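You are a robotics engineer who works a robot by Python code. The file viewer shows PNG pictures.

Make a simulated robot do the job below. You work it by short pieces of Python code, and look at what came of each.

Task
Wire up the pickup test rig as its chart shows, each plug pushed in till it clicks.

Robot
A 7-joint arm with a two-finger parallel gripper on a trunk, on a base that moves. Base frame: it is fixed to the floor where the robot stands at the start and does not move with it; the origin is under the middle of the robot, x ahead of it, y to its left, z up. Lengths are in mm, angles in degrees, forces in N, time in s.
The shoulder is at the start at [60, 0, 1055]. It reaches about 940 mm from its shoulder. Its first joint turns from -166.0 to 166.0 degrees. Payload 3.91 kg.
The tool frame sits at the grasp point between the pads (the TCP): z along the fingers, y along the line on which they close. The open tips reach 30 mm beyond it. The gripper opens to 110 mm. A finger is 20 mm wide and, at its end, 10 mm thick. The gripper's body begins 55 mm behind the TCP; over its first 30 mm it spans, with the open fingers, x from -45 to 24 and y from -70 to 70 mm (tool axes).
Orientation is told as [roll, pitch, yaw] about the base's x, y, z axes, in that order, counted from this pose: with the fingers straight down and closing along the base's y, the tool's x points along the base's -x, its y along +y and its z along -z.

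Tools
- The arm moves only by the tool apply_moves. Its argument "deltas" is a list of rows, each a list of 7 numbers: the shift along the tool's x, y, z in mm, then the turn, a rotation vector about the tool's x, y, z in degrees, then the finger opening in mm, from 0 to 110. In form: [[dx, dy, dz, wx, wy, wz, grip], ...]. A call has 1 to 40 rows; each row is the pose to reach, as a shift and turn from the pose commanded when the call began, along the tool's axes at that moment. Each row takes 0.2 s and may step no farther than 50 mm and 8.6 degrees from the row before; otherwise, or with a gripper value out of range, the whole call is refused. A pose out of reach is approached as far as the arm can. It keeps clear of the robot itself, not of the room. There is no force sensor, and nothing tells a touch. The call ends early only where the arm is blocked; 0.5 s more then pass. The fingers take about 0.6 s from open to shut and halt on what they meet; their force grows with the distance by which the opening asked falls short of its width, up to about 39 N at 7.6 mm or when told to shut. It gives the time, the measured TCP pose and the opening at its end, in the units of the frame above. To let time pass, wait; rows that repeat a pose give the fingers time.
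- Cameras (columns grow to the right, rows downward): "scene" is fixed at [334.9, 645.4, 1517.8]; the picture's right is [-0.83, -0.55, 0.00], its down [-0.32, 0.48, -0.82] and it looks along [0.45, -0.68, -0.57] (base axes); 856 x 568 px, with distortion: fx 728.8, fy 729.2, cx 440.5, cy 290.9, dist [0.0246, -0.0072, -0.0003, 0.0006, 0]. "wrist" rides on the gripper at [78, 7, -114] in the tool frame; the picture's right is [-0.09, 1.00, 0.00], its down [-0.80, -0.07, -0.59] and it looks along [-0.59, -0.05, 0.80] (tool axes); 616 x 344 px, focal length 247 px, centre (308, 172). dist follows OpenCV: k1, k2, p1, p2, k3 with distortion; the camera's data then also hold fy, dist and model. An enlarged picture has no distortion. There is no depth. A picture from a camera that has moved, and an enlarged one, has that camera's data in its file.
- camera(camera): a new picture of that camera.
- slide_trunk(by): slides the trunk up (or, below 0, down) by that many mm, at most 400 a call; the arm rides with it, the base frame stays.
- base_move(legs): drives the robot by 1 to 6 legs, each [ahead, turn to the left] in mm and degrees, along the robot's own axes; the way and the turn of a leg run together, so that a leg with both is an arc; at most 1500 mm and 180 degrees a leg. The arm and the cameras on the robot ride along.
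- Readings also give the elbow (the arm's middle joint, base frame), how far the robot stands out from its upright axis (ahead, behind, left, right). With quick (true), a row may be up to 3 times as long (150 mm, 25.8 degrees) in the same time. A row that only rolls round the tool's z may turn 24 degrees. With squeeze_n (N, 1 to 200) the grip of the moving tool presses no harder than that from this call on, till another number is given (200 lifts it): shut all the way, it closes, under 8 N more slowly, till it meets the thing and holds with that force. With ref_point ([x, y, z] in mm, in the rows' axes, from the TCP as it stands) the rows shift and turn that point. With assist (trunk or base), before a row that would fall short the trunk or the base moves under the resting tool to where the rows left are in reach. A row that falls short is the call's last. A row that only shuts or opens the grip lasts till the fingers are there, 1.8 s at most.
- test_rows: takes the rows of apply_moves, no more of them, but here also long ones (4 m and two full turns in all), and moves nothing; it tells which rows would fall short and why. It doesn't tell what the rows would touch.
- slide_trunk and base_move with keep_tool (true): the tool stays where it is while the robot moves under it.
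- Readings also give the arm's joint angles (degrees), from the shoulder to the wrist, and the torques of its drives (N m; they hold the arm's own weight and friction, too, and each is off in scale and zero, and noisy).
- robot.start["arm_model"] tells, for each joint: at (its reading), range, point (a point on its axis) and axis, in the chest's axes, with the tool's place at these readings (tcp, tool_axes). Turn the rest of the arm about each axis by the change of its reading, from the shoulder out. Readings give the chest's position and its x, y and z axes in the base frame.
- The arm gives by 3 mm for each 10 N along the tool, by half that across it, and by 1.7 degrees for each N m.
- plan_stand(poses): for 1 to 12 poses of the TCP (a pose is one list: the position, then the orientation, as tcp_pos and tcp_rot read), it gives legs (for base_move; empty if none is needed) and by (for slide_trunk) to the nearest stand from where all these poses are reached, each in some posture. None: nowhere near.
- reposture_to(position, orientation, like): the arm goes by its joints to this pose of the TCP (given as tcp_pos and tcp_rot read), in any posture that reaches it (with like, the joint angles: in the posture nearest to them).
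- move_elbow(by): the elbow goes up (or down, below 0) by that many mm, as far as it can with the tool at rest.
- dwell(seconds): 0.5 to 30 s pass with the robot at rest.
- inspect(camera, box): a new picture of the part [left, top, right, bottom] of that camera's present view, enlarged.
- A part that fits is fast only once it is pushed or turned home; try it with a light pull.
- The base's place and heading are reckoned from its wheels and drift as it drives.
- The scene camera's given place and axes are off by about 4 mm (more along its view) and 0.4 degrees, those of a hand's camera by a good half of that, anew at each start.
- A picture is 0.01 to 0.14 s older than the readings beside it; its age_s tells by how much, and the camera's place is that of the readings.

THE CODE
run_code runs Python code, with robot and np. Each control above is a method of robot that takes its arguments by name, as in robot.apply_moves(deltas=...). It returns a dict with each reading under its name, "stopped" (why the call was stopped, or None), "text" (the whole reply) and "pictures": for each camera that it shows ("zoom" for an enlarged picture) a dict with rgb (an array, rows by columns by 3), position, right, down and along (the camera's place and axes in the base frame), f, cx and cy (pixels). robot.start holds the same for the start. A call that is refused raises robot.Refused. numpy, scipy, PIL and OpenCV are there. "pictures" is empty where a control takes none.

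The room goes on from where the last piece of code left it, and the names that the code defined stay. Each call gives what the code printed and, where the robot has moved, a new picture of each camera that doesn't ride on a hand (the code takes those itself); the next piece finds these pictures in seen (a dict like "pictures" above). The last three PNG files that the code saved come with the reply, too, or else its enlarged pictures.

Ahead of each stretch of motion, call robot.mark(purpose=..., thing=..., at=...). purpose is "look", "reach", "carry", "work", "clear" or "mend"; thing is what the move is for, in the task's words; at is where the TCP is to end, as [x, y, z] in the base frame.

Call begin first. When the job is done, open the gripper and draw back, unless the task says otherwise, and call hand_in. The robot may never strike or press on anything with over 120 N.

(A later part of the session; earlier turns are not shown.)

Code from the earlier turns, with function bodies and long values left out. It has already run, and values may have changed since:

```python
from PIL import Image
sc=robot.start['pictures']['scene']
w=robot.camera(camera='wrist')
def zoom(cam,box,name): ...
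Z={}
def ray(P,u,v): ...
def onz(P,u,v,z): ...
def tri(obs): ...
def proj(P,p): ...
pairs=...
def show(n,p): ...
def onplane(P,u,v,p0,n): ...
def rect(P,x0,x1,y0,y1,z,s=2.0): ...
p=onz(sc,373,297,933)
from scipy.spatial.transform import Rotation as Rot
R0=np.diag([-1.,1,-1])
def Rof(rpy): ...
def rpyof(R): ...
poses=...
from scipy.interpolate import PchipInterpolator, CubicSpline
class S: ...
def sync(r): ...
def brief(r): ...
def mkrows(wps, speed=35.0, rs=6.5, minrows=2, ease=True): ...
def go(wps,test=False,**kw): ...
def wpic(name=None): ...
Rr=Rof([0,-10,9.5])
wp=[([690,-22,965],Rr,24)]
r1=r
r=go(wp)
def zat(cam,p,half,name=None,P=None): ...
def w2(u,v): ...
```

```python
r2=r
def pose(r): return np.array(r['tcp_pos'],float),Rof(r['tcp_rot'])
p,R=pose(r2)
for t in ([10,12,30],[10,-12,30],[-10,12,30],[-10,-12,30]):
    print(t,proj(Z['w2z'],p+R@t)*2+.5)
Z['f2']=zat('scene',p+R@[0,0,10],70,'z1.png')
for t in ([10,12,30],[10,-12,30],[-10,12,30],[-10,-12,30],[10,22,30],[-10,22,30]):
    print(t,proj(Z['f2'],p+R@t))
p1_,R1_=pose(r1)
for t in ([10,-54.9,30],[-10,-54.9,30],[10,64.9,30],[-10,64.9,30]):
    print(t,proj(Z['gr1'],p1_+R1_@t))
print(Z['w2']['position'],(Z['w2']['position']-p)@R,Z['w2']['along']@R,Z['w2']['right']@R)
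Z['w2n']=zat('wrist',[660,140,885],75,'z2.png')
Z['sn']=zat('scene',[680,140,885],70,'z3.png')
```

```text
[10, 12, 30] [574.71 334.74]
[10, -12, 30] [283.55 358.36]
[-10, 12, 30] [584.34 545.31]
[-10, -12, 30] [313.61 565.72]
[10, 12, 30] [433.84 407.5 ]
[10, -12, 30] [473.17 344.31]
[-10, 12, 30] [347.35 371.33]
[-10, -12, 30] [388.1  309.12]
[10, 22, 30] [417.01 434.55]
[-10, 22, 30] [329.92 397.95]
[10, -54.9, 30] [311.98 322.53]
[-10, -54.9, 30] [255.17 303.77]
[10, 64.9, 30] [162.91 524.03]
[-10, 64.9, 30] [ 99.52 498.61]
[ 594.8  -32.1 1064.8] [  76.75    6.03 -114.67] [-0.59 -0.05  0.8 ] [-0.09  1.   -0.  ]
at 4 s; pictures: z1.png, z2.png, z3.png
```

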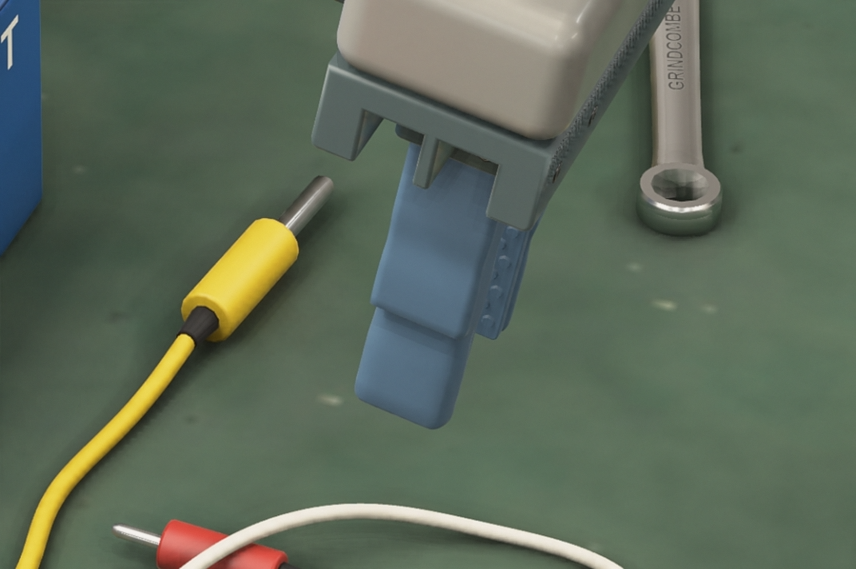

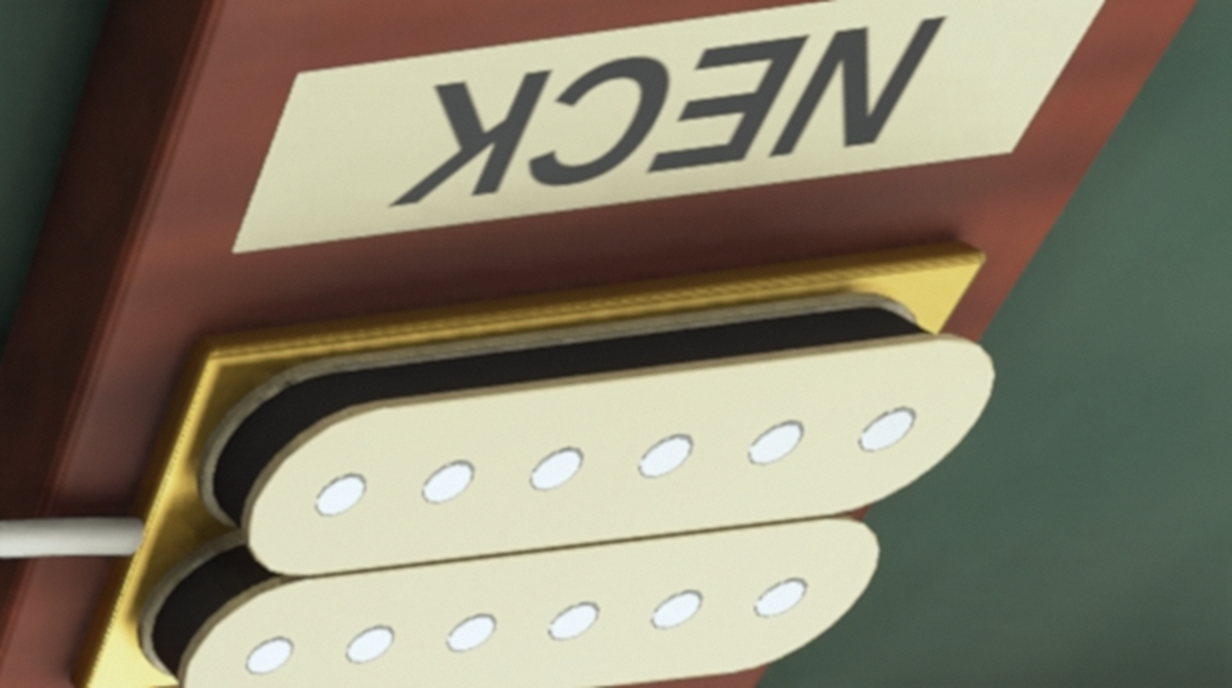

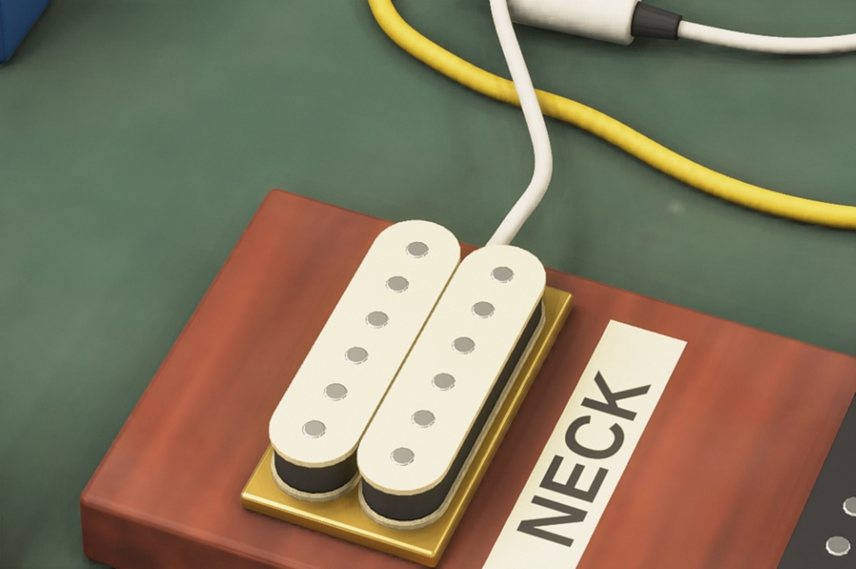

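```python
c=robot.camera(camera='wrist');print({k:v for k,v in c.items() if k not in('pictures',)});print({k:v for k,v in c['pictures']['wrist'].items() if k!='rgb'})
Z['w2h']=zat('wrist',[885,-300,900],55,'z1.png')
Z['w2y']=zat('wrist',[760,-140,862],75,'z2.png')
Z['w2l']=zat('wrist',[670,-10,862],100,'z3.png')
```

```text
{'stopped': None, 'text': 'taken', 'taken': ''}
{'position': array([ 594.8,  -32.1, 1064.8]), 'right': array([-0.08,  1.  ,  0.02]), 'down': array([0.69, 0.04, 0.72]), 'along': array([ 0.72,  0.07, -0.69]), 'f': 246.9, 'cx': 308.0, 'cy': 172.0, 'age_s': 0.042}
at 4 s; pictures: z1.png, z2.png, z3.png
```

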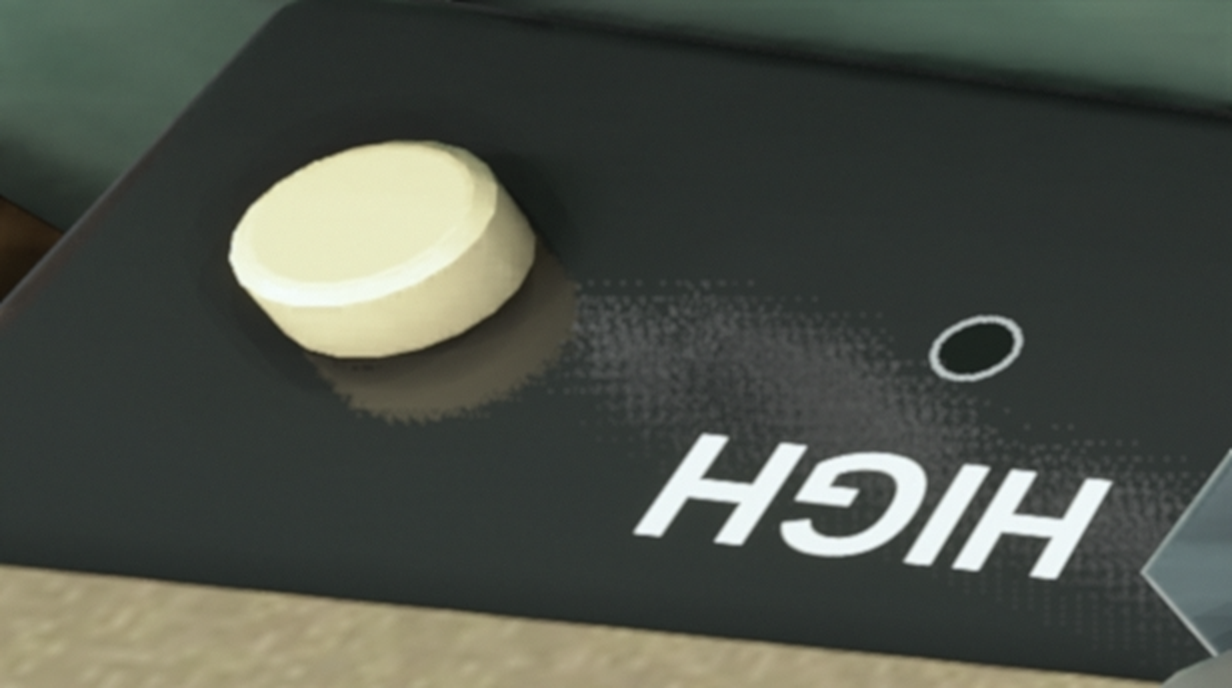

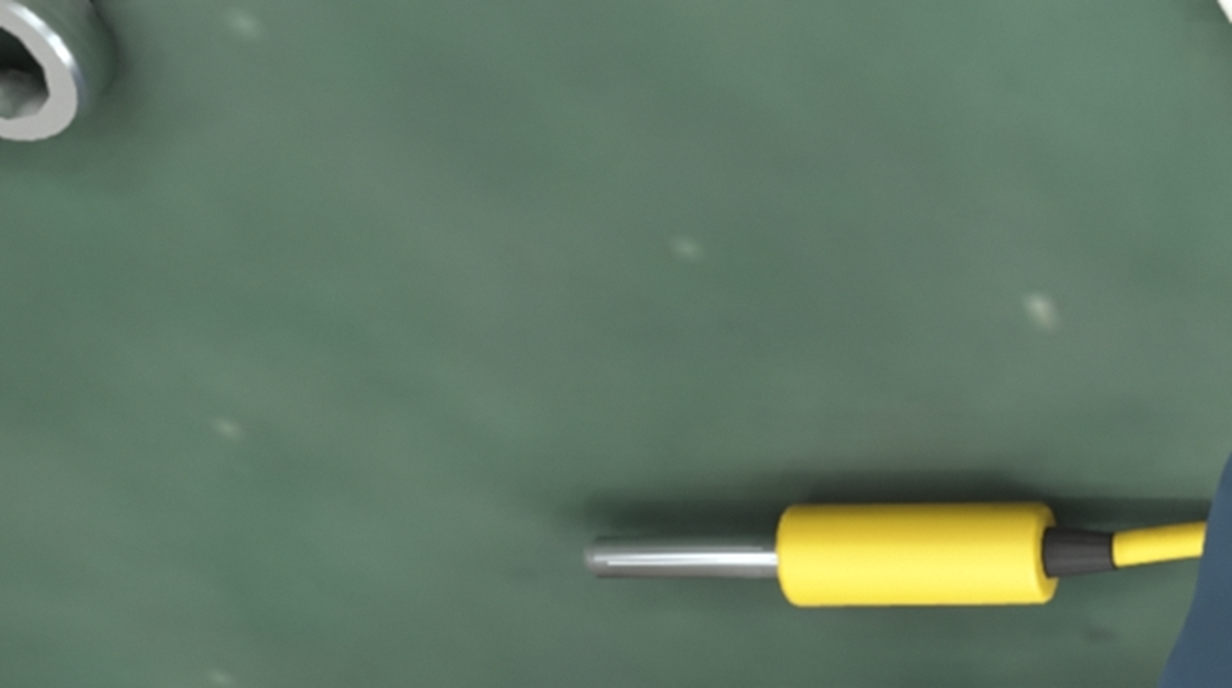

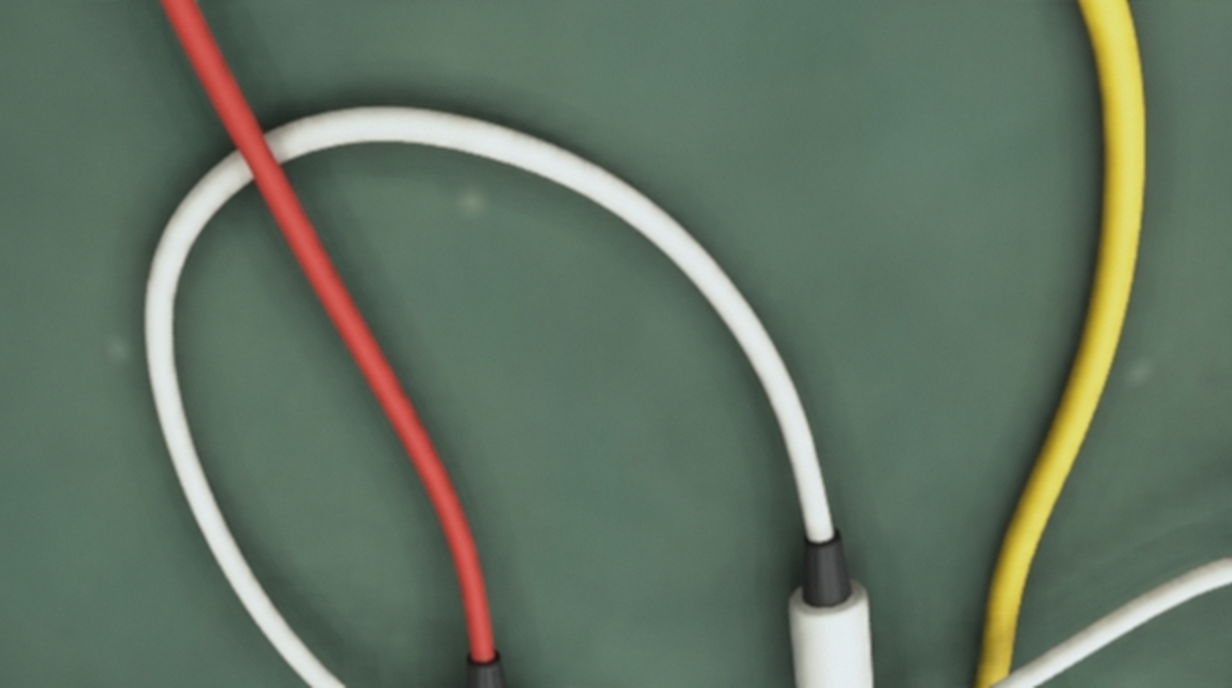

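```python
from scipy.optimize import least_squares
W0=w['pictures']['wrist']
def camR(P): 
    M=np.c_[P['right'],P['down'],P['along']];U,_,Vt=np.linalg.svd(M);return U@Vt
Mt=np.array([78,7,-114.]);MR=R0.T@camR(W0)   # nominal mount
OBS=[];TOOLPT=[];PTS={};LEVEL={}
def key(P): return tuple(np.round(P['position'],1))
def isscene(P): return np.linalg.norm(P['position']-sc['position'])<1e-3
READ={}  # wrist camera key -> (p,R) readings
def regpose(P,r): READ[key(P)]=pose(r)
regpose(Z['wb'],robot.start);regpose(Z['w2z'],r2)
def ob(name,P,u,v,s=1.5):
    if isinstance(P,str):P=Z[P]
    if not isscene(P): u,v=w2(u,v);s=s/2
    OBS.append((name,P,u,v,s))
for k,(a,b) in pairs.items():
    if k in('top','bot'):continue
    ob(k,'sb',*a);ob(k,'wb',*b,2)
for n,l in {'A':[('w2y',1040,310),('s2',666,502),('s3',391,53),('f2',330,400)],'B':[('w2y',243,23),('f2',663,305)],'C':[('w2y',685,247),('s2',782,421)],
 'D':[('w2y',227,429),('s2',802,244)],'E':[('w2l',470,201),('s3',635,348)],'F':[('w2l',1139,372),('sn',675,208)],'G':[('w2y',220,678),('s2',677,146)]}.items():
    for P,a,b in l: ob('spot'+n,P,a,b,2.5)
    LEVEL['spot'+n]='T'
ob('HIGH','w2h',976,348);ob('HIGH','amp',405,291.5,1)
for n,a,b in [('n1',(341,495),(503,273)),('n6',(887,429),(402,456)),('m1',(269,655),(417,249)),('m6',(780,597),(314,428))]:
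    ob(n,'w2n',*a);ob(n,'sn',*b,1);LEVEL[n]='pole'
for n in ('p1','p6','q1','q6'):LEVEL[n]='pole'
for n in ('B1','B2','B3','B4','N1','N2','N3','N4'):LEVEL[n]='lab'
ob('N4','w2n',233,252);ob('N3','w2n',298,73);ob('N1','w2n',1012,152)
def tob(t,P,u,v,k,s=3):
    if isinstance(P,str):P=Z[P]
    if not isscene(P): u,v=w2(u,v);s=s/2
    TOOLPT.append((np.array(t,float),P,u,v,k,s))
k2=key(Z['w2z']);k1=key(Z['w1']);regpose(Z['w1'],r1);k0=key(Z['wb'])
CAMS={k0:Z['wb'],k1:Z['w1'],k2:Z['w2z']}
tob([10,12,30],'w2z',592,341,k2);tob([10,-12,30],'w2z',291,367,k2)
tob([10,-12,30],'f2',494,339,k2);tob([10,-54.9,30],'gr1',330,320,k1);tob([-10,-54.9,30],'gr1',272,302,k1)
tob([10,54.9,30],'fw',192*2,49*2,k0,4)
def rv(v): return Rot.from_rotvec(v,degrees=True).as_matrix()
def tool_from_cam(P):
    R=camR(P)@MR.T;return P['position']-R@Mt,R
CAL={}
def fixcam(P,cal=None):
    cal=cal or CAL;Q=dict(P)
    if isscene(P):
        Rc=rv(cal['sr'])@camR(P);pos=P['position']+cal['st']
    else:
        p,R=toolpose(key(P),cal,P)
        Rc=R@rv(cal['mr'])@MR;pos=p+R@(Mt+cal['mt'])
    Q['position']=pos;Q['right'],Q['down'],Q['along']=Rc.T
    return Q
def toolpose(k,cal=None,P=None):
    cal=cal or CAL
    p,R=tool_from_cam(P if P is not None else CAMS[k])
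    if k in READ:
        p2,R2=READ[k];p=(p+p2)/2;R=rv(Rot.from_matrix(R2@R.T).as_rotvec(degrees=True)/2)@R
    d=cal['pose'].get(k,np.zeros(6))
    return p+d[:3],rv(d[3:])@R
def BA(verbose=True):
    names=sorted({o[0] for o in OBS});ks=list(CAMS);lv=sorted(set(LEVEL.values()))
    for n in names:
        if n not in PTS: PTS[n]=tri([(o[1],o[2],o[3]) for o in OBS if o[0]==n])[0]
    x0=np.r_[np.zeros(12+6*len(ks)),[np.mean([PTS[n][2] for n in names if LEVEL.get(n)==l]) for l in lv],np.concatenate([PTS[n] for n in names])]
    def un(x):
        cal={'sr':x[:3],'st':x[3:6],'mr':x[6:9],'mt':x[9:12],'pose':{k:x[12+6*i:18+6*i] for i,k in enumerate(ks)}}
        j=12+6*len(ks);L=dict(zip(lv,x[j:j+len(lv)]));X=dict(zip(names,x[j+len(lv):].reshape(-1,3)));return cal,L,X
    def res(x):
        cal,L,X=un(x);out=[cal['sr']/.3,cal['st']/3.5,cal['mr']/.2,cal['mt']/1.8];C={}
        for k in ks:
            d=cal['pose'][k];out+=[d[:3]/(1.5 if k==k0 else .5),d[3:]/(.2 if k==k0 else .15)]
        def fc(P):
            if id(P) not in C:C[id(P)]=fixcam(P,cal)
            return C[id(P)]
        for n,P,u,v,s in OBS: out.append((proj(fc(P),X[n])-[u,v])/s)
        for t,P,u,v,k,s in TOOLPT:
            p,R=toolpose(k,cal);out.append((proj(fc(P),p+R@t)-[u,v])/s)
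        out.append([(X[n][2]-L[l])/.15 for n,l in LEVEL.items()])
        return np.concatenate(out)
    s=least_squares(res,x0,method='lm');cal,L,X=un(s.x);CAL.update(cal);PTS.update(X);CAL['L']=L
    if verbose:
        print('cost',2*s.cost,len(s.fun)-len(x0));print({k:v for k,v in cal.items()},L)
        for n,P,u,v,ss in OBS:
            e=(proj(fixcam(P),X[n])-[u,v])/ss
            if abs(e).max()>2:print(n,e)
        for t,P,u,v,k,ss in TOOLPT:
            p,R=toolpose(k);print('tool',t,proj(fixcam(P),p+R@t)-[u,v])
BA()
def T3(*l):
    o=[]
    for P,u,v in l:
        if isinstance(P,str):P=Z[P]
        if not isscene(P):u,v=w2(u,v)
        o.append((fixcam(P),u,v))
    return tri(o)
print('HIGH',PTS['HIGH'])
for n,a,b in [('rtip',(420,546),(180,179)),('rboot',(389,238),(382,238)),('wtip',(840,426),(135,356)),('wboot',(811,88),(358,401))]:
    print(n,*T3(('w2z',*a),('s3',*b)))
print('y1tip',*T3(('w2y',588,557),('s2',662,289)),'boot',*T3(('w2y',1114,550),('s2',527,441)))
```

```text
cost 282.0004811611959 66
{'sr': array([-0.07, -0.18,  0.26]), 'st': array([ 2.8 , -0.33, -4.42]), 'mr': array([ 0.15, -0.2 ,  0.2 ]), 'mt': array([ 0.65, -1.11, -2.55]), 'pose': {(np.float64(270.6), np.float64(222.2), np.float64(1328.4)): array([-0.03, -0.59, -0.31, -0.06,  0.1 ,  0.12]), (np.float64(391.3), np.float64(223.9), np.float64(1328.1)): array([ 0.01, -0.01,  0.02, -0.  ,  0.  ,  0.  ]), (np.float64(594.8), np.float64(-32.1), np.float64(1064.8)): array([-0.07,  0.08,  0.11, -0.  , -0.16, -0.11])}} {'T': np.float64(846.47816274166), 'lab': np.float64(865.3822332330471), 'pole': np.float64(879.9174619704207)}
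spotB [ 1.04 -5.79]
spotB [ -7.81 -10.65]
tool [10. 12. 30.] [-3.33  0.95]
tool [ 10. -12.  30.] [3.98 0.04]
tool [ 10. -12.  30.] [9.72 2.78]
tool [ 10.  -54.9  30. ] [-0.24  0.55]
tool [-10.  -54.9  30. ] [ 0.3 -0.3]
tool [10.  54.9 30. ] [-0.5   1.26]
HIGH [ 912.57 -291.88  884.2 ]
rtip [776.33 -18.84 852.91] [0.18, 0.18]
rboot [724.87 -26.17 853.63] [0.41, 0.41]
wtip [750.73  38.27 852.93] [0.01, 0.01]
wboot [701.19  23.36 853.14] [0.06, 0.06]
y1tip [ 807.3  -163.99  852.58] [0.75, 0.75] boot [800.06 -87.44 854.13] [0.76, 0.76]
at 4 s; pictures: none, as the robot has not moved
```

```python
OBS[:]=[o for o in OBS if o[0]!='spotB'];LEVEL.pop('spotB')
BA()
print('HIGH',PTS['HIGH'])
for n,a,b in [('rtip',(420,546),(180,179)),('rboot',(389,238),(382,238)),('wtip',(840,426),(135,356)),('wboot',(811,88),(358,401))]:
    print(n,*T3(('w2z',*a),('s3',*b)))
print('y1tip',*T3(('w2y',588,557),('s2',662,289)),'boot',*T3(('w2y',1114,550),('s2',527,441)))
```

```text
cost 28.54925157212044 64
{'sr': array([ 0.19, -0.16,  0.07]), 'st': array([ 4.23, -2.01, -2.32]), 'mr': array([ 0.11, -0.02,  0.14]), 'mt': array([-0.08, -1.26, -2.31]), 'pose': {(np.float64(270.6), np.float64(222.2), np.float64(1328.4)): array([-0.05, -0.49, -0.11, -0.03,  0.02,  0.01]), (np.float64(391.3), np.float64(223.9), np.float64(1328.1)): array([-0.11, -0.07,  0.06, -0.01,  0.01, -0.01]), (np.float64(594.8), np.float64(-32.1), np.float64(1064.8)): array([ 0.03,  0.17, -0.  , -0.02, -0.01, -0.05])}} {'T': np.float64(846.2614469394258), 'lab': np.float64(864.8626163227843), 'pole': np.float64(879.5137584041123)}
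tool [10. 12. 30.] [-3.29  0.46]
tool [ 10. -12.  30.] [ 3.52 -0.5 ]
tool [ 10. -12.  30.] [ 5.2  -2.09]
tool [ 10.  -54.9  30. ] [-1.03  0.68]
tool [-10.  -54.9  30. ] [-0.58 -0.1 ]
tool [10.  54.9 30. ] [0.27 0.89]
HIGH [ 906.63 -285.88  886.37]
rtip [775.33 -18.53 852.47] [0.16, 0.16]
rboot [724.23 -25.97 852.93] [0.09, 0.09]
wtip [750.02  38.38 852.39] [0.2, 0.2]
wboot [700.7   23.49 852.39] [0.29, 0.29]
y1tip [ 804.93 -162.07  853.2 ] [0.08, 0.08] boot [798.51 -86.63 854.04] [0.27, 0.27]
at 4 s; pictures: none, as the robot has not moved
```

```python
T=CAL['L']['T']
def F(P): return fixcam(Z[P] if isinstance(P,str) else P)
def curve3(Pw,ptsw,Ps,poly):
    Qw=F(Pw);Qs=F(Ps);poly=np.array(poly,float)
    t=np.r_[0,np.cumsum(np.linalg.norm(np.diff(poly,axis=0),axis=1))];dense=CubicSpline(t,poly)(np.linspace(0,t[-1],2000))
    out=[]
    for u,v in ptsw:
        best=None
        for z in np.arange(T,T+45,.25):
            p=onz(Qw,*w2(u,v),z);d=np.linalg.norm(dense-proj(Qs,p),axis=1).min()
            if best is None or d<best[0]:best=(d,p)
        out.append(best[1]);print((u,v),best[1],round(best[0],1))
    return np.array(out)
poly=[(222,530),(205,460),(185,400),(178,340),(192,285),(235,235),(300,190),(360,168),(430,161),(500,171),(580,188),(650,210),(695,243),(708,280)]
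C=curve3('w2z',[(20,15),(80,135),(160,240),(250,325),(330,372),(405,403),(480,425),(570,437),(760,413),(840,385),(930,338),(1030,287)],'s3',poly)
rt=T3(('w2z',420,546),('s3',180,179))[0];rb=T3(('w2z',389,238),('s3',382,238))[0]
ax=(rt-rb)/np.linalg.norm(rt-rb);print(ax,np.degrees(np.arctan2(ax[1],ax[0])),np.linalg.norm(rt-rb))
lat=np.cross([0,0,1],ax)
print('white lead along/lat/height rel. red tip');print(np.c_[(C-rt)@ax,(C-rt)@lat,C[:,2]-T])
for s in (0,13,14,15,40,42,43,52): print(s,proj(F('s3'),rt-s*ax))
```

```text
(20, 15) [700.12 -71.07 848.26] 0.2
(80, 135) [713.91 -64.61 850.51] 0.2
(160, 240) [725.04 -54.76 855.26] 0.3
(250, 325) [734.9  -43.29 858.26] 0.2
(330, 372) [740.29 -32.77 860.01] 0.1
(405, 403) [744.05 -22.74 860.76] 0.2
(480, 425) [752.94 -11.74 852.76] 0.0
(570, 437) [748.41  -0.24 860.51] 0.0
(760, 413) [745.97  25.74 856.26] 0.4
(840, 385) [740.4   35.42 856.76] 0.3
(930, 338) [732.46  45.64 856.51] 0.5
(1030, 287) [722.92  55.75 858.26] 0.1
[ 0.99  0.14 -0.01] 8.279214014509549 51.64313774199143
white lead along/lat/height rel. red tip
[[-81.95 -41.16   2.  ]
 [-67.39 -36.75   4.25]
 [-55.01 -28.61   9.  ]
 [-43.63 -18.68  12.  ]
 [-36.8   -9.04  13.75]
 [-31.63   0.35  14.5 ]
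 [-21.18   9.94   6.5 ]
 [-24.07  21.98  14.25]
 [-22.71  48.03  10.  ]
 [-26.84  58.42  10.5 ]
 [-33.22  69.68  10.25]
 [-41.22  81.05  12.  ]]
0 [179.62 178.44]
13 [229.81 193.16]
14 [233.69 194.3 ]
15 [237.57 195.44]
40 [335.52 224.17]
42 [343.43 226.49]
43 [347.39 227.65]
52 [383.15 238.14]
at 4 s; pictures: none, as the robot has not moved
```

```python
yawr=8.3;Rr=Rof([0,-10,yawr]);axh=np.array([np.cos(np.radians(yawr)),np.sin(np.radians(yawr)),0])
def tcp_for(pt,R,low,zt=26.5):
    # TCP so that the pads' middle (tool [0,0,zt]) stands over pt, the lowest finger corner at height low
    p=np.array(pt,float)-R@[0,0,zt]
    zc=min((R@[sx,0,30])[2] for sx in(-10,10));p[2]=low-zc;return p
pd=tcp_for(rt-64*axh,Rr,T+9);print(pd)
robot.mark(purpose='reach',thing='red plug of the BRIDGE pickup',at=tcp_for(rt-32*axh,Rr,T+1.2).round(1).tolist())
r3=go([(pd,Rr,22)],speed=22)
Z['w3']=zat('wrist',rt-35*axh,60,'z1.png');regpose(Z['w3'],r3);k3=key(Z['w3']);CAMS[k3]=Z['w3']
Z['f3']=zat('scene',rt-45*axh,70,'z2.png')
Z['w3f']=wpic('z3.png')
```

```text
[707.45 -28.44 886.54]
{'t': 6.1, 'tcp_pos': [708.7, -29.2, 888.4], 'tcp_rot': [0.0, -9.8, 8.3], 'opening': 21.8, 'joint angles': [-2.5, 35.5, -8.5, 107.0, 14.6, 29.0, -24.6], 'joint torques': [-0.04, -19.48, -0.94, -6.0, 0.14, -0.18, -0.01], 'stopped': None}
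5 rows; meas-cmd [ 1.25 -0.76  1.86] [-0.03  0.2  -0.  ]
at 6 s; pictures: scene, z1.png, z2.png, z3.png
```

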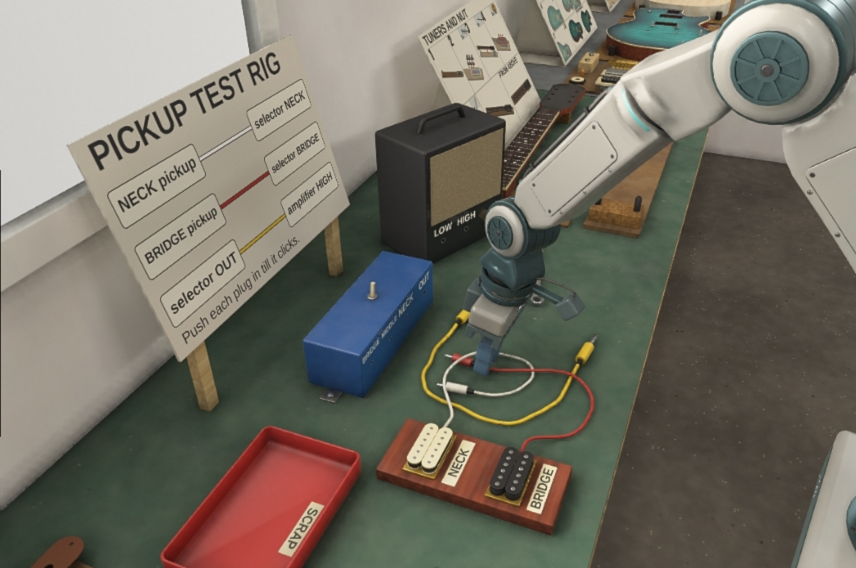

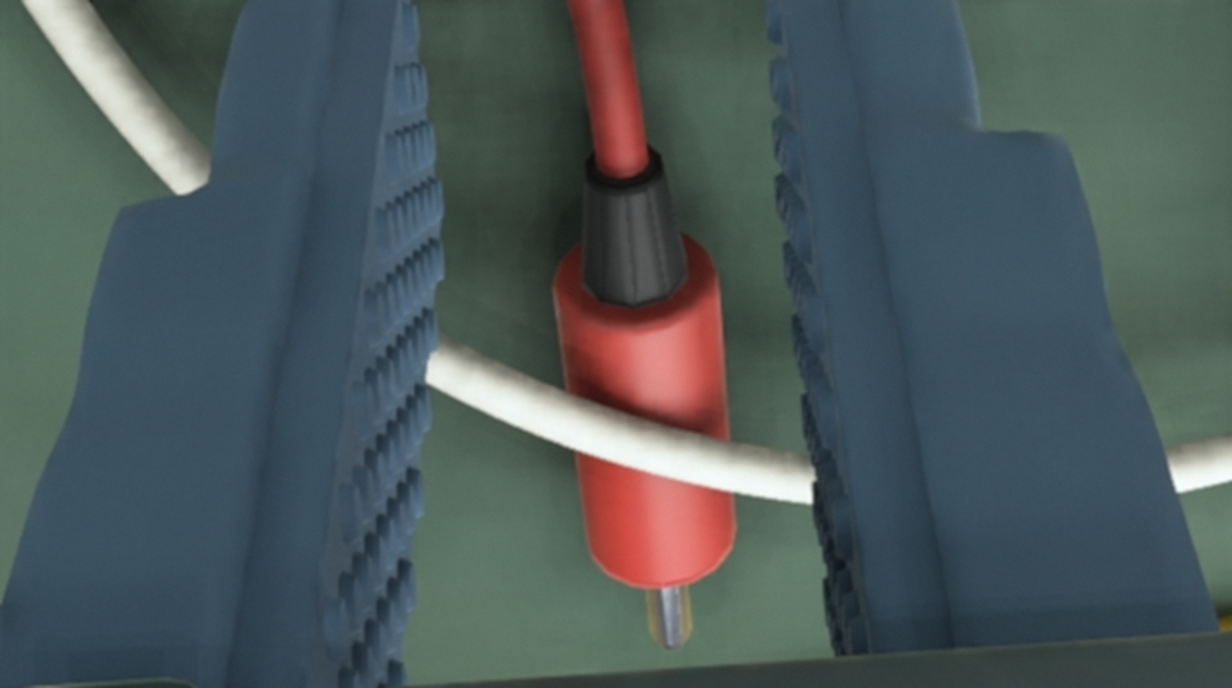

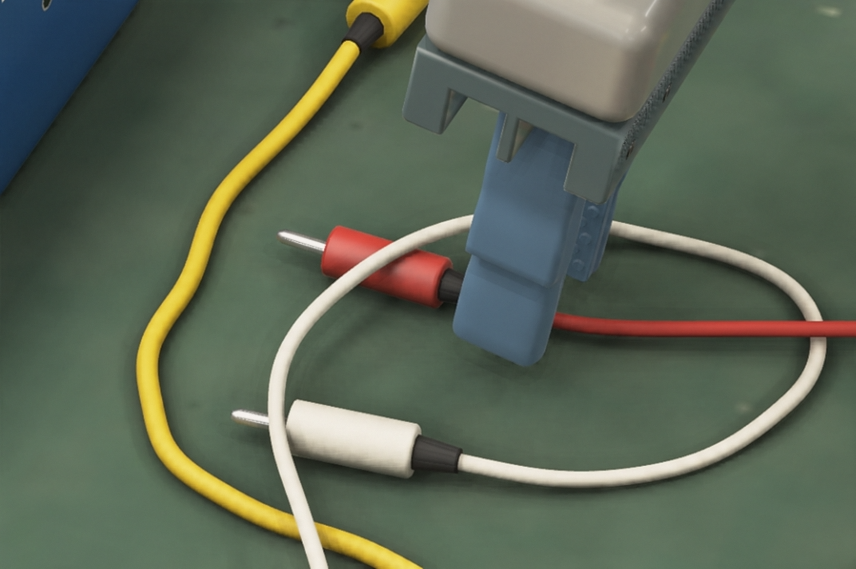

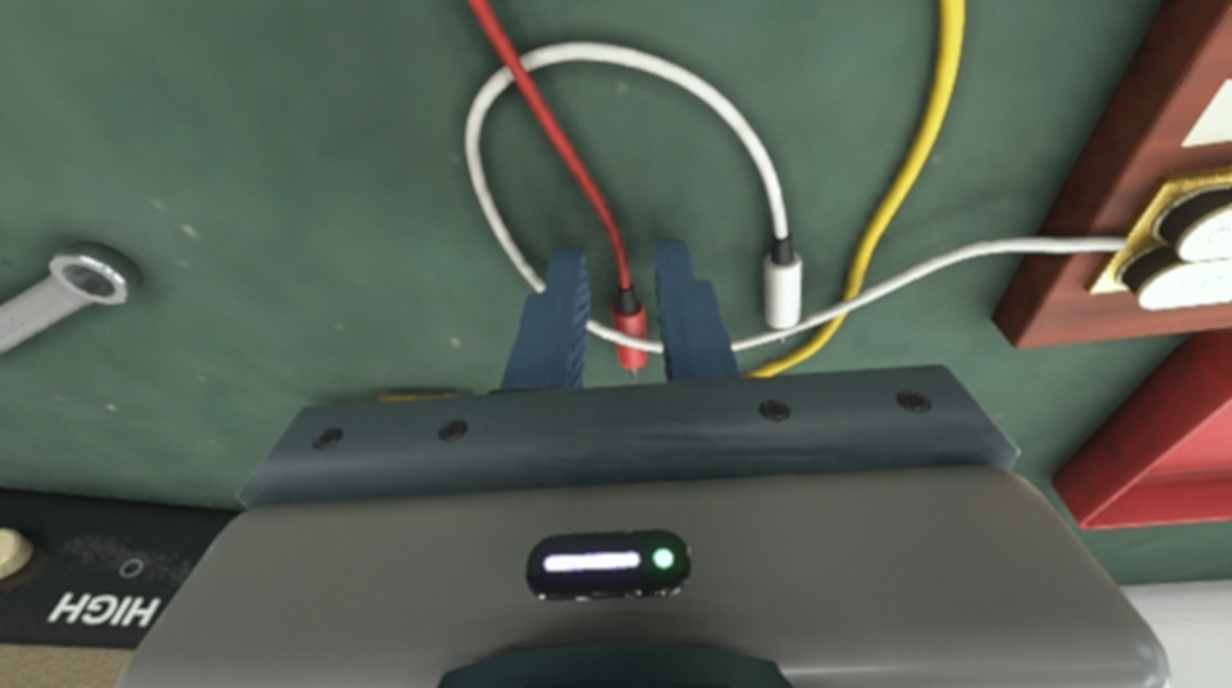

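```python
print('cam-derived',tool_from_cam(Z['w3'])[0],rpyof(tool_from_cam(Z['w3'])[1]),'| prev',tool_from_cam(Z['w2z'])[0],rpyof(tool_from_cam(Z['w2z'])[1]))
Z['w3h']=zat('wrist',PTS['HIGH'],52,'z1.png')
Z['w3s']=zat('wrist',[730,-130,T],100,'z2.png')
Z['w3l']=zat('wrist',[690,20,T],110,'z3.png')
for P in ('w3s','w3l'):
    for n in PTS:
        if n.startswith('spot'):print(P,n,proj(F(P),PTS[n])*2+.5)
print(proj(F('w3h'),PTS['HIGH'])*2+.5)
```

```text
cam-derived [709.09 -29.63 888.26] [-0.01 -9.93  8.29] | prev [690.97 -23.26 965.79] [ 0.   -9.83  9.4 ]
w3s spotA [1006.04  537.27]
w3s spotB [166.1 283.3]
w3s spotC [648.94 488.21]
w3s spotD [226.8  647.74]
w3s spotE [1516.81 -246.57]
w3s spotF [2483.58  -24.3 ]
w3s spotG [260.4  845.04]
w3l spotA [-272.46  752.11]
w3l spotB [-1035.97   521.25]
w3l spotC [-597.07  707.51]
w3l spotD [-980.8   852.52]
w3l spotE [191.84  39.6 ]
w3l spotF [1070.64  241.64]
w3l spotG [-950.26 1031.88]
[673.94 327.59]
at 6 s; pictures: z1.png, z2.png, z3.png
```

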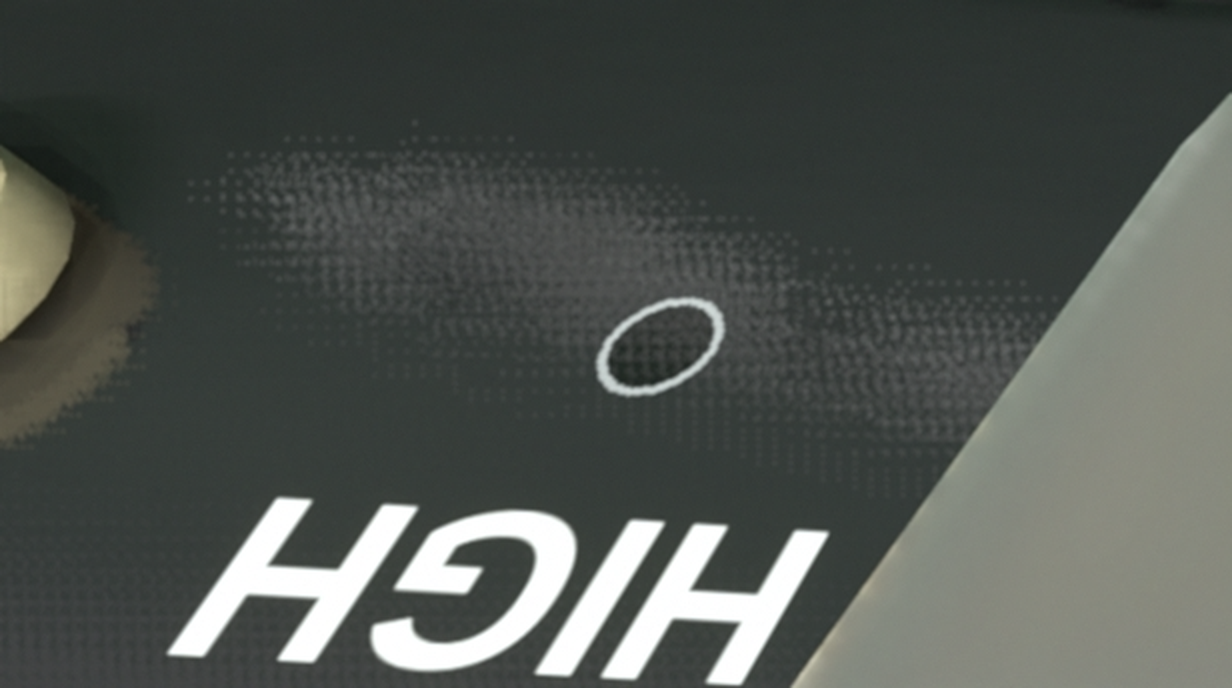

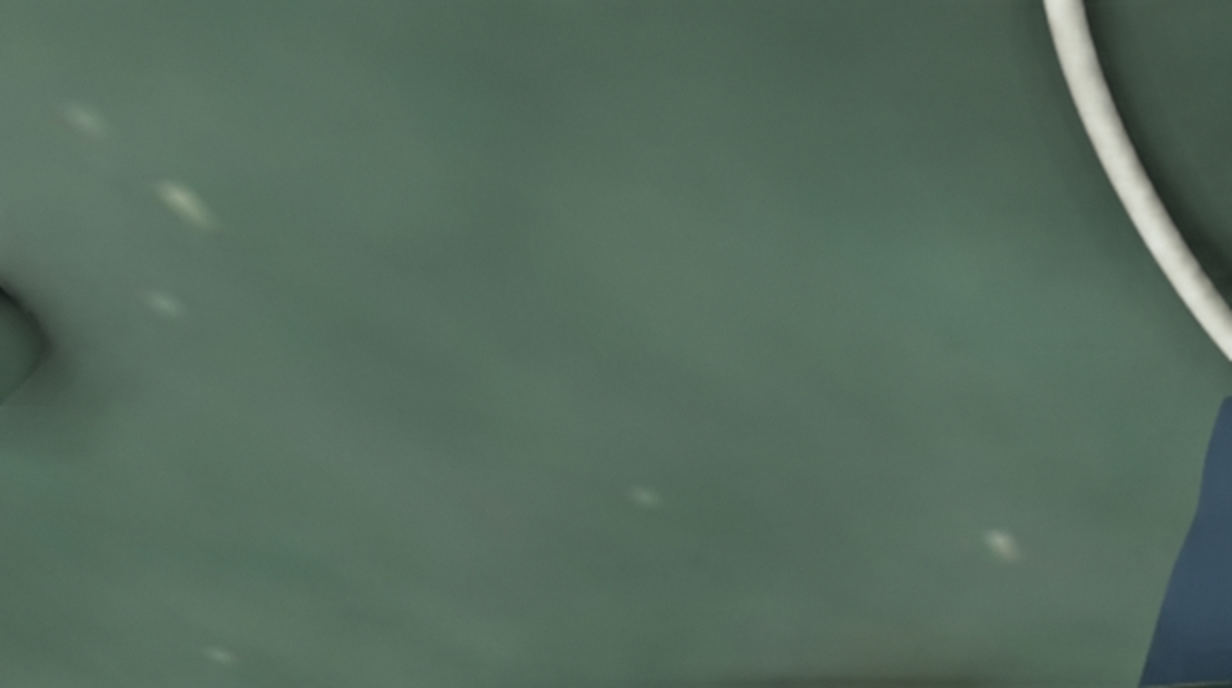

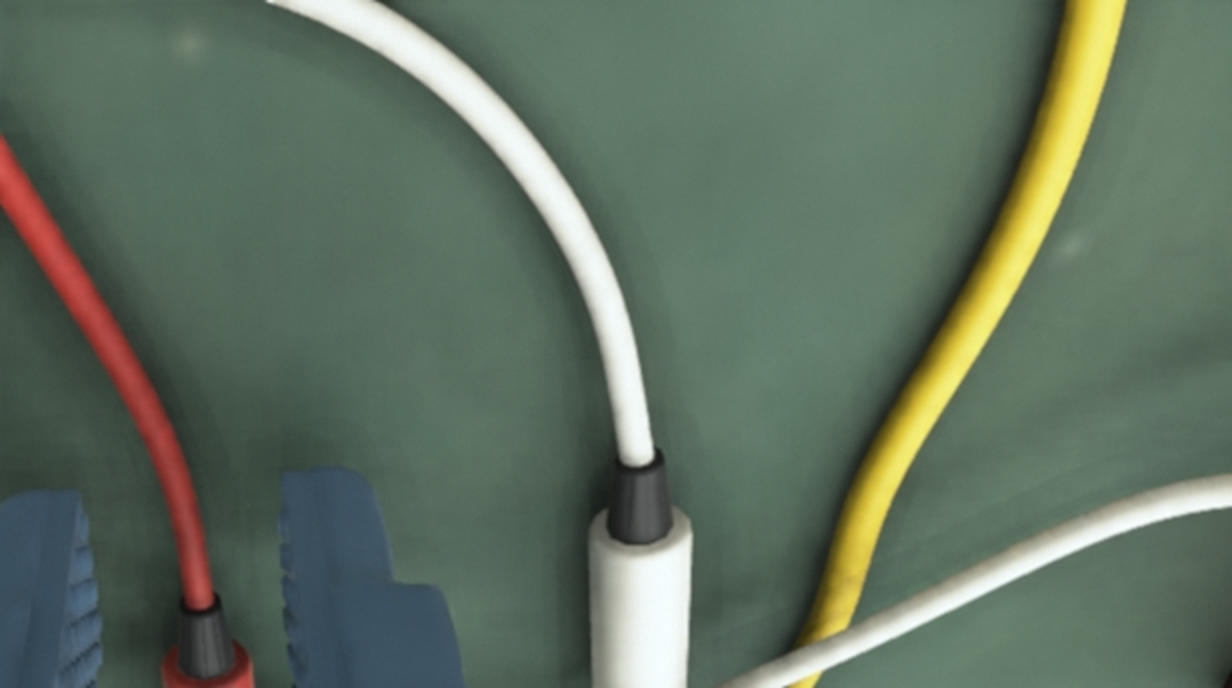

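```python
for n,P,a in [('spotA','w3s',(1001,545)),('spotC','w3s',(644,497)),('spotD','w3s',(219,656)),('spotE','w3l',(188,44)),('spotF','w3l',(1072,246))]: ob(n,P,*a,2.5)
ob('spotB','w3s',163,303,2.5);ob('spotB','w2y',243,23,2.5);ob('spotB','f2',634,266,2.5);LEVEL['spotB']='T'
ob('spotH','w3s',185,204,3);ob('spotH','f2',663,305,2.5);LEVEL['spotH']='T'
ob('HIGH','w3h',661,346.5)
tob([10,-10.9,30],'f3',586,281,k3)
ob('rboot','w3',623,163,3);ob('rboot','w2z',389,238,3);ob('rboot','s3',382,238)
BA();T=CAL['L']['T']
print(PTS['HIGH'],PTS['rboot'])
rt,e=T3(('w3',671,646),('w2z',420,546),('s3',180,179));print(rt,e)
rb=PTS['rboot'];ax=(rt-rb)/np.linalg.norm(rt-rb);print(ax,np.degrees(np.arctan2(ax[1],ax[0])))
p,R=toolpose(k3);print(p,rpyof(R),(rt-p)@R,(rb-p)@R,'low corner',(p+R@[10,0,30])[2]-T)
```

```text
cost 33.082329310717114 87
{'sr': array([ 0.16, -0.2 ,  0.06]), 'st': array([ 4.4 , -2.83, -3.18]), 'mr': array([ 0.11, -0.03,  0.17]), 'mt': array([-0.02, -1.23, -2.41]), 'pose': {(np.float64(270.6), np.float64(222.2), np.float64(1328.4)): array([ 0.28, -0.68, -0.12, -0.05, -0.  ,  0.  ]), (np.float64(391.3), np.float64(223.9), np.float64(1328.1)): array([-0.11, -0.11,  0.11, -0.01,  0.01, -0.01]), (np.float64(594.8), np.float64(-32.1), np.float64(1064.8)): array([ 0.02,  0.06,  0.39, -0.05, -0.05, -0.04]), (np.float64(612.6), np.float64(-36.6), np.float64(987.1)): array([-0.03,  0.18, -0.42,  0.05,  0.05, -0.02])}} {'T': np.float64(847.2735684849143), 'lab': np.float64(865.5673561036193), 'pole': np.float64(880.207707534383)}
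tool [10. 12. 30.] [-3.29  0.42]
tool [ 10. -12.  30.] [ 3.63 -0.48]
tool [ 10. -12.  30.] [ 4.25 -1.2 ]
tool [ 10.  -54.9  30. ] [-1.07  1.02]
tool [-10.  -54.9  30. ] [-0.75  0.23]
tool [10.  54.9 30. ] [0.11 0.79]
tool [ 10.  -10.9  30. ] [ 1.18 -1.77]
[ 906.03 -285.69  887.45] [724.04 -26.27 853.61]
[775.08 -18.75 853.69] [0.45, 0.09, 0.39]
[0.99 0.15 0.  ] 8.388452791521964
[708.87 -29.24 887.91] [ 0.06 -9.83  8.26] [-60.21   0.82  45.17] [-9.36  0.72 36.44] low corner 9.373565838923923
at 6 s; pictures: none, as the robot has not moved
```

```python
S.off=p-S.p;print(S.off)
pg=tcp_for(rt-32.5*axh,Rr,T+1.4);p0=tcp_for(rt-60*axh,Rr,T+2.5)
print(p0,pg)
r4=go([(p0-S.off,Rr,22,8),(pg-S.off,Rr,22,9)])
Z['w4']=zat('wrist',rt-30*axh,70,'z1.png');regpose(Z['w4'],r4)
Z['f4']=zat('scene',rt-35*axh,70,'z2.png')
print(toolpose(key(Z['w4']),P=Z['w4'])[0]-pg)
```

```text
[ 1.42 -0.8   1.37]
[711.15 -28.07 881.05] [738.36 -24.1  879.95]
{'t': 7.4, 'tcp_pos': [735.7, -23.5, 880.1], 'tcp_rot': [0.0, -9.4, 8.2], 'opening': 21.8, 'joint angles': [-3.2, 39.4, -8.8, 100.8, 14.3, 31.7, -22.9], 'joint torques': [-1.23, -18.56, -1.02, -6.36, 0.1, -0.66, -0.03], 'stopped': None}
5 rows; meas-cmd [-1.25 -0.2   1.52] [-0.09  0.59 -0.1 ]
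[-2.33  0.7   0.47]
at 7 s; pictures: scene, z1.png, z2.png
```

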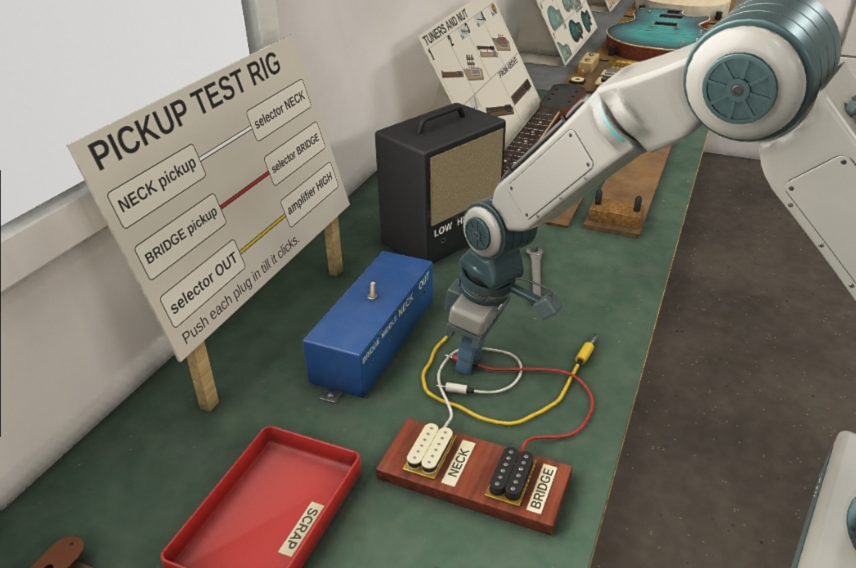

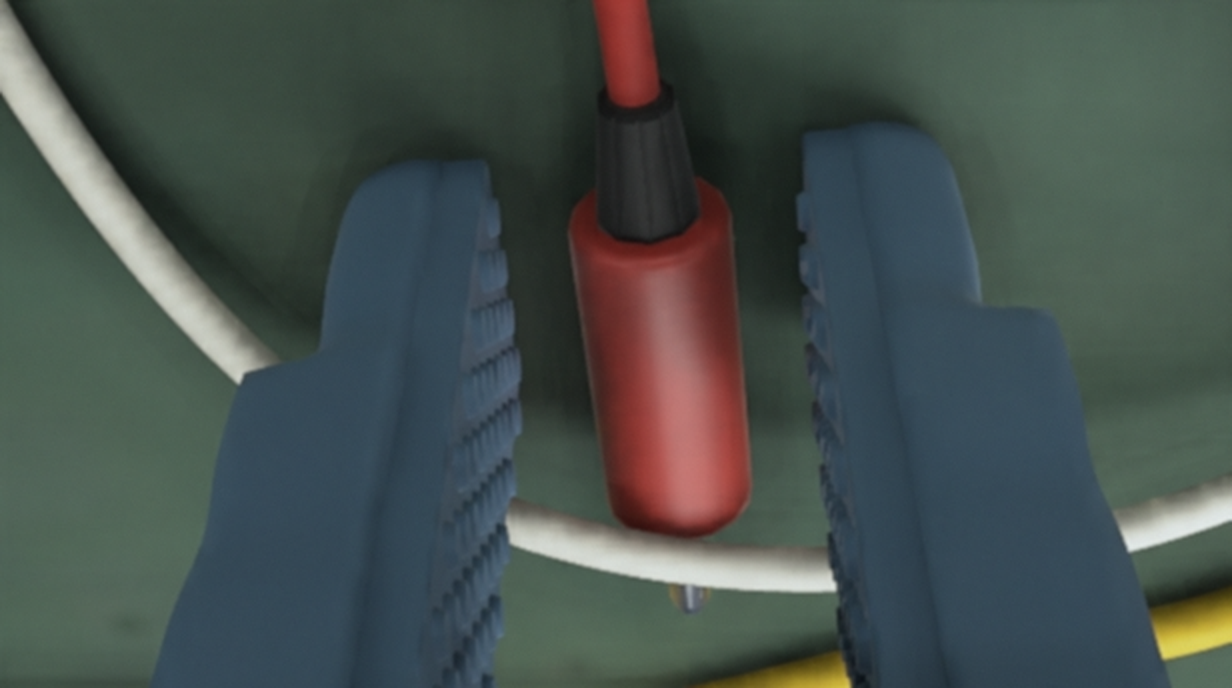

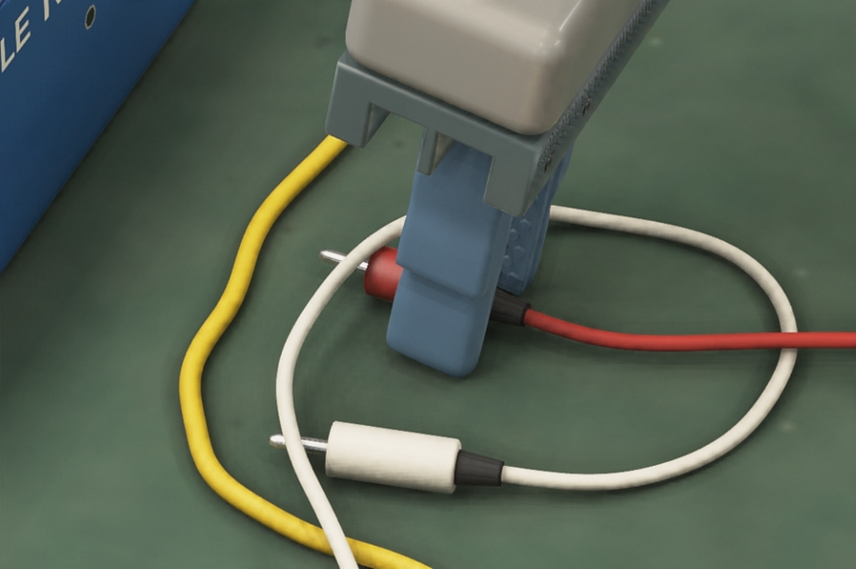

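```python
A=onz(F('s1'),208,527,T);B=onz(F('s2'),385,310,T);u=(B-A)/np.linalg.norm(B-A);nS=np.array([-u[1],u[0],0]);print(A,B,np.degrees(np.arctan2(nS[1],nS[0])))
J={}
for n,P,uv in [('BR','s1',(262.5,314)),('MID','s1',(369.5,170)),('NECK','s2',(228.5,397)),('OUT','s2',(335,252))]:
    J[n]=onz(F(P),*uv,T+40);print(n,onplane(F(P),*uv,A,nS),J[n])
d=J['OUT']-J['BR'];yawS=np.degrees(np.arctan2(d[0],-d[1]));print(yawS)
r=robot.apply_moves(deltas=[[0,0,0,0,0,0,0]]);S.g=0;brief(r)
Z['w5']=zat('wrist',rt-30*axh,70,'z1.png');regpose(Z['w5'],r)
Z['f5']=zat('scene',rt-35*axh,70,'z2.png')
```

```text
[820.13 108.34 847.27] [ 865.32 -122.73  847.27] 11.066156794286053
BR [826.12  77.67 884.16] [823.72  80.46 887.27]
MID [836.59  24.15 884.61] [834.49  26.77 887.27]
NECK [847.02 -29.19 884.95] [845.15 -26.71 887.27]
OUT [859.34 -92.16 885.97] [858.26 -90.64 887.27]
11.413442002593545
{'t': 8.0, 'tcp_pos': [737.1, -24.5, 881.0], 'tcp_rot': [0.1, -9.7, 8.2], 'opening': 10.2, 'joint angles': [-2.9, 39.3, -8.5, 100.9, 14.5, 31.3, -23.2], 'joint torques': [-0.34, -18.69, -0.69, -5.23, 0.13, -0.4, -0.06], 'stopped': None}
at 8 s; pictures: scene, z1.png, z2.png
```

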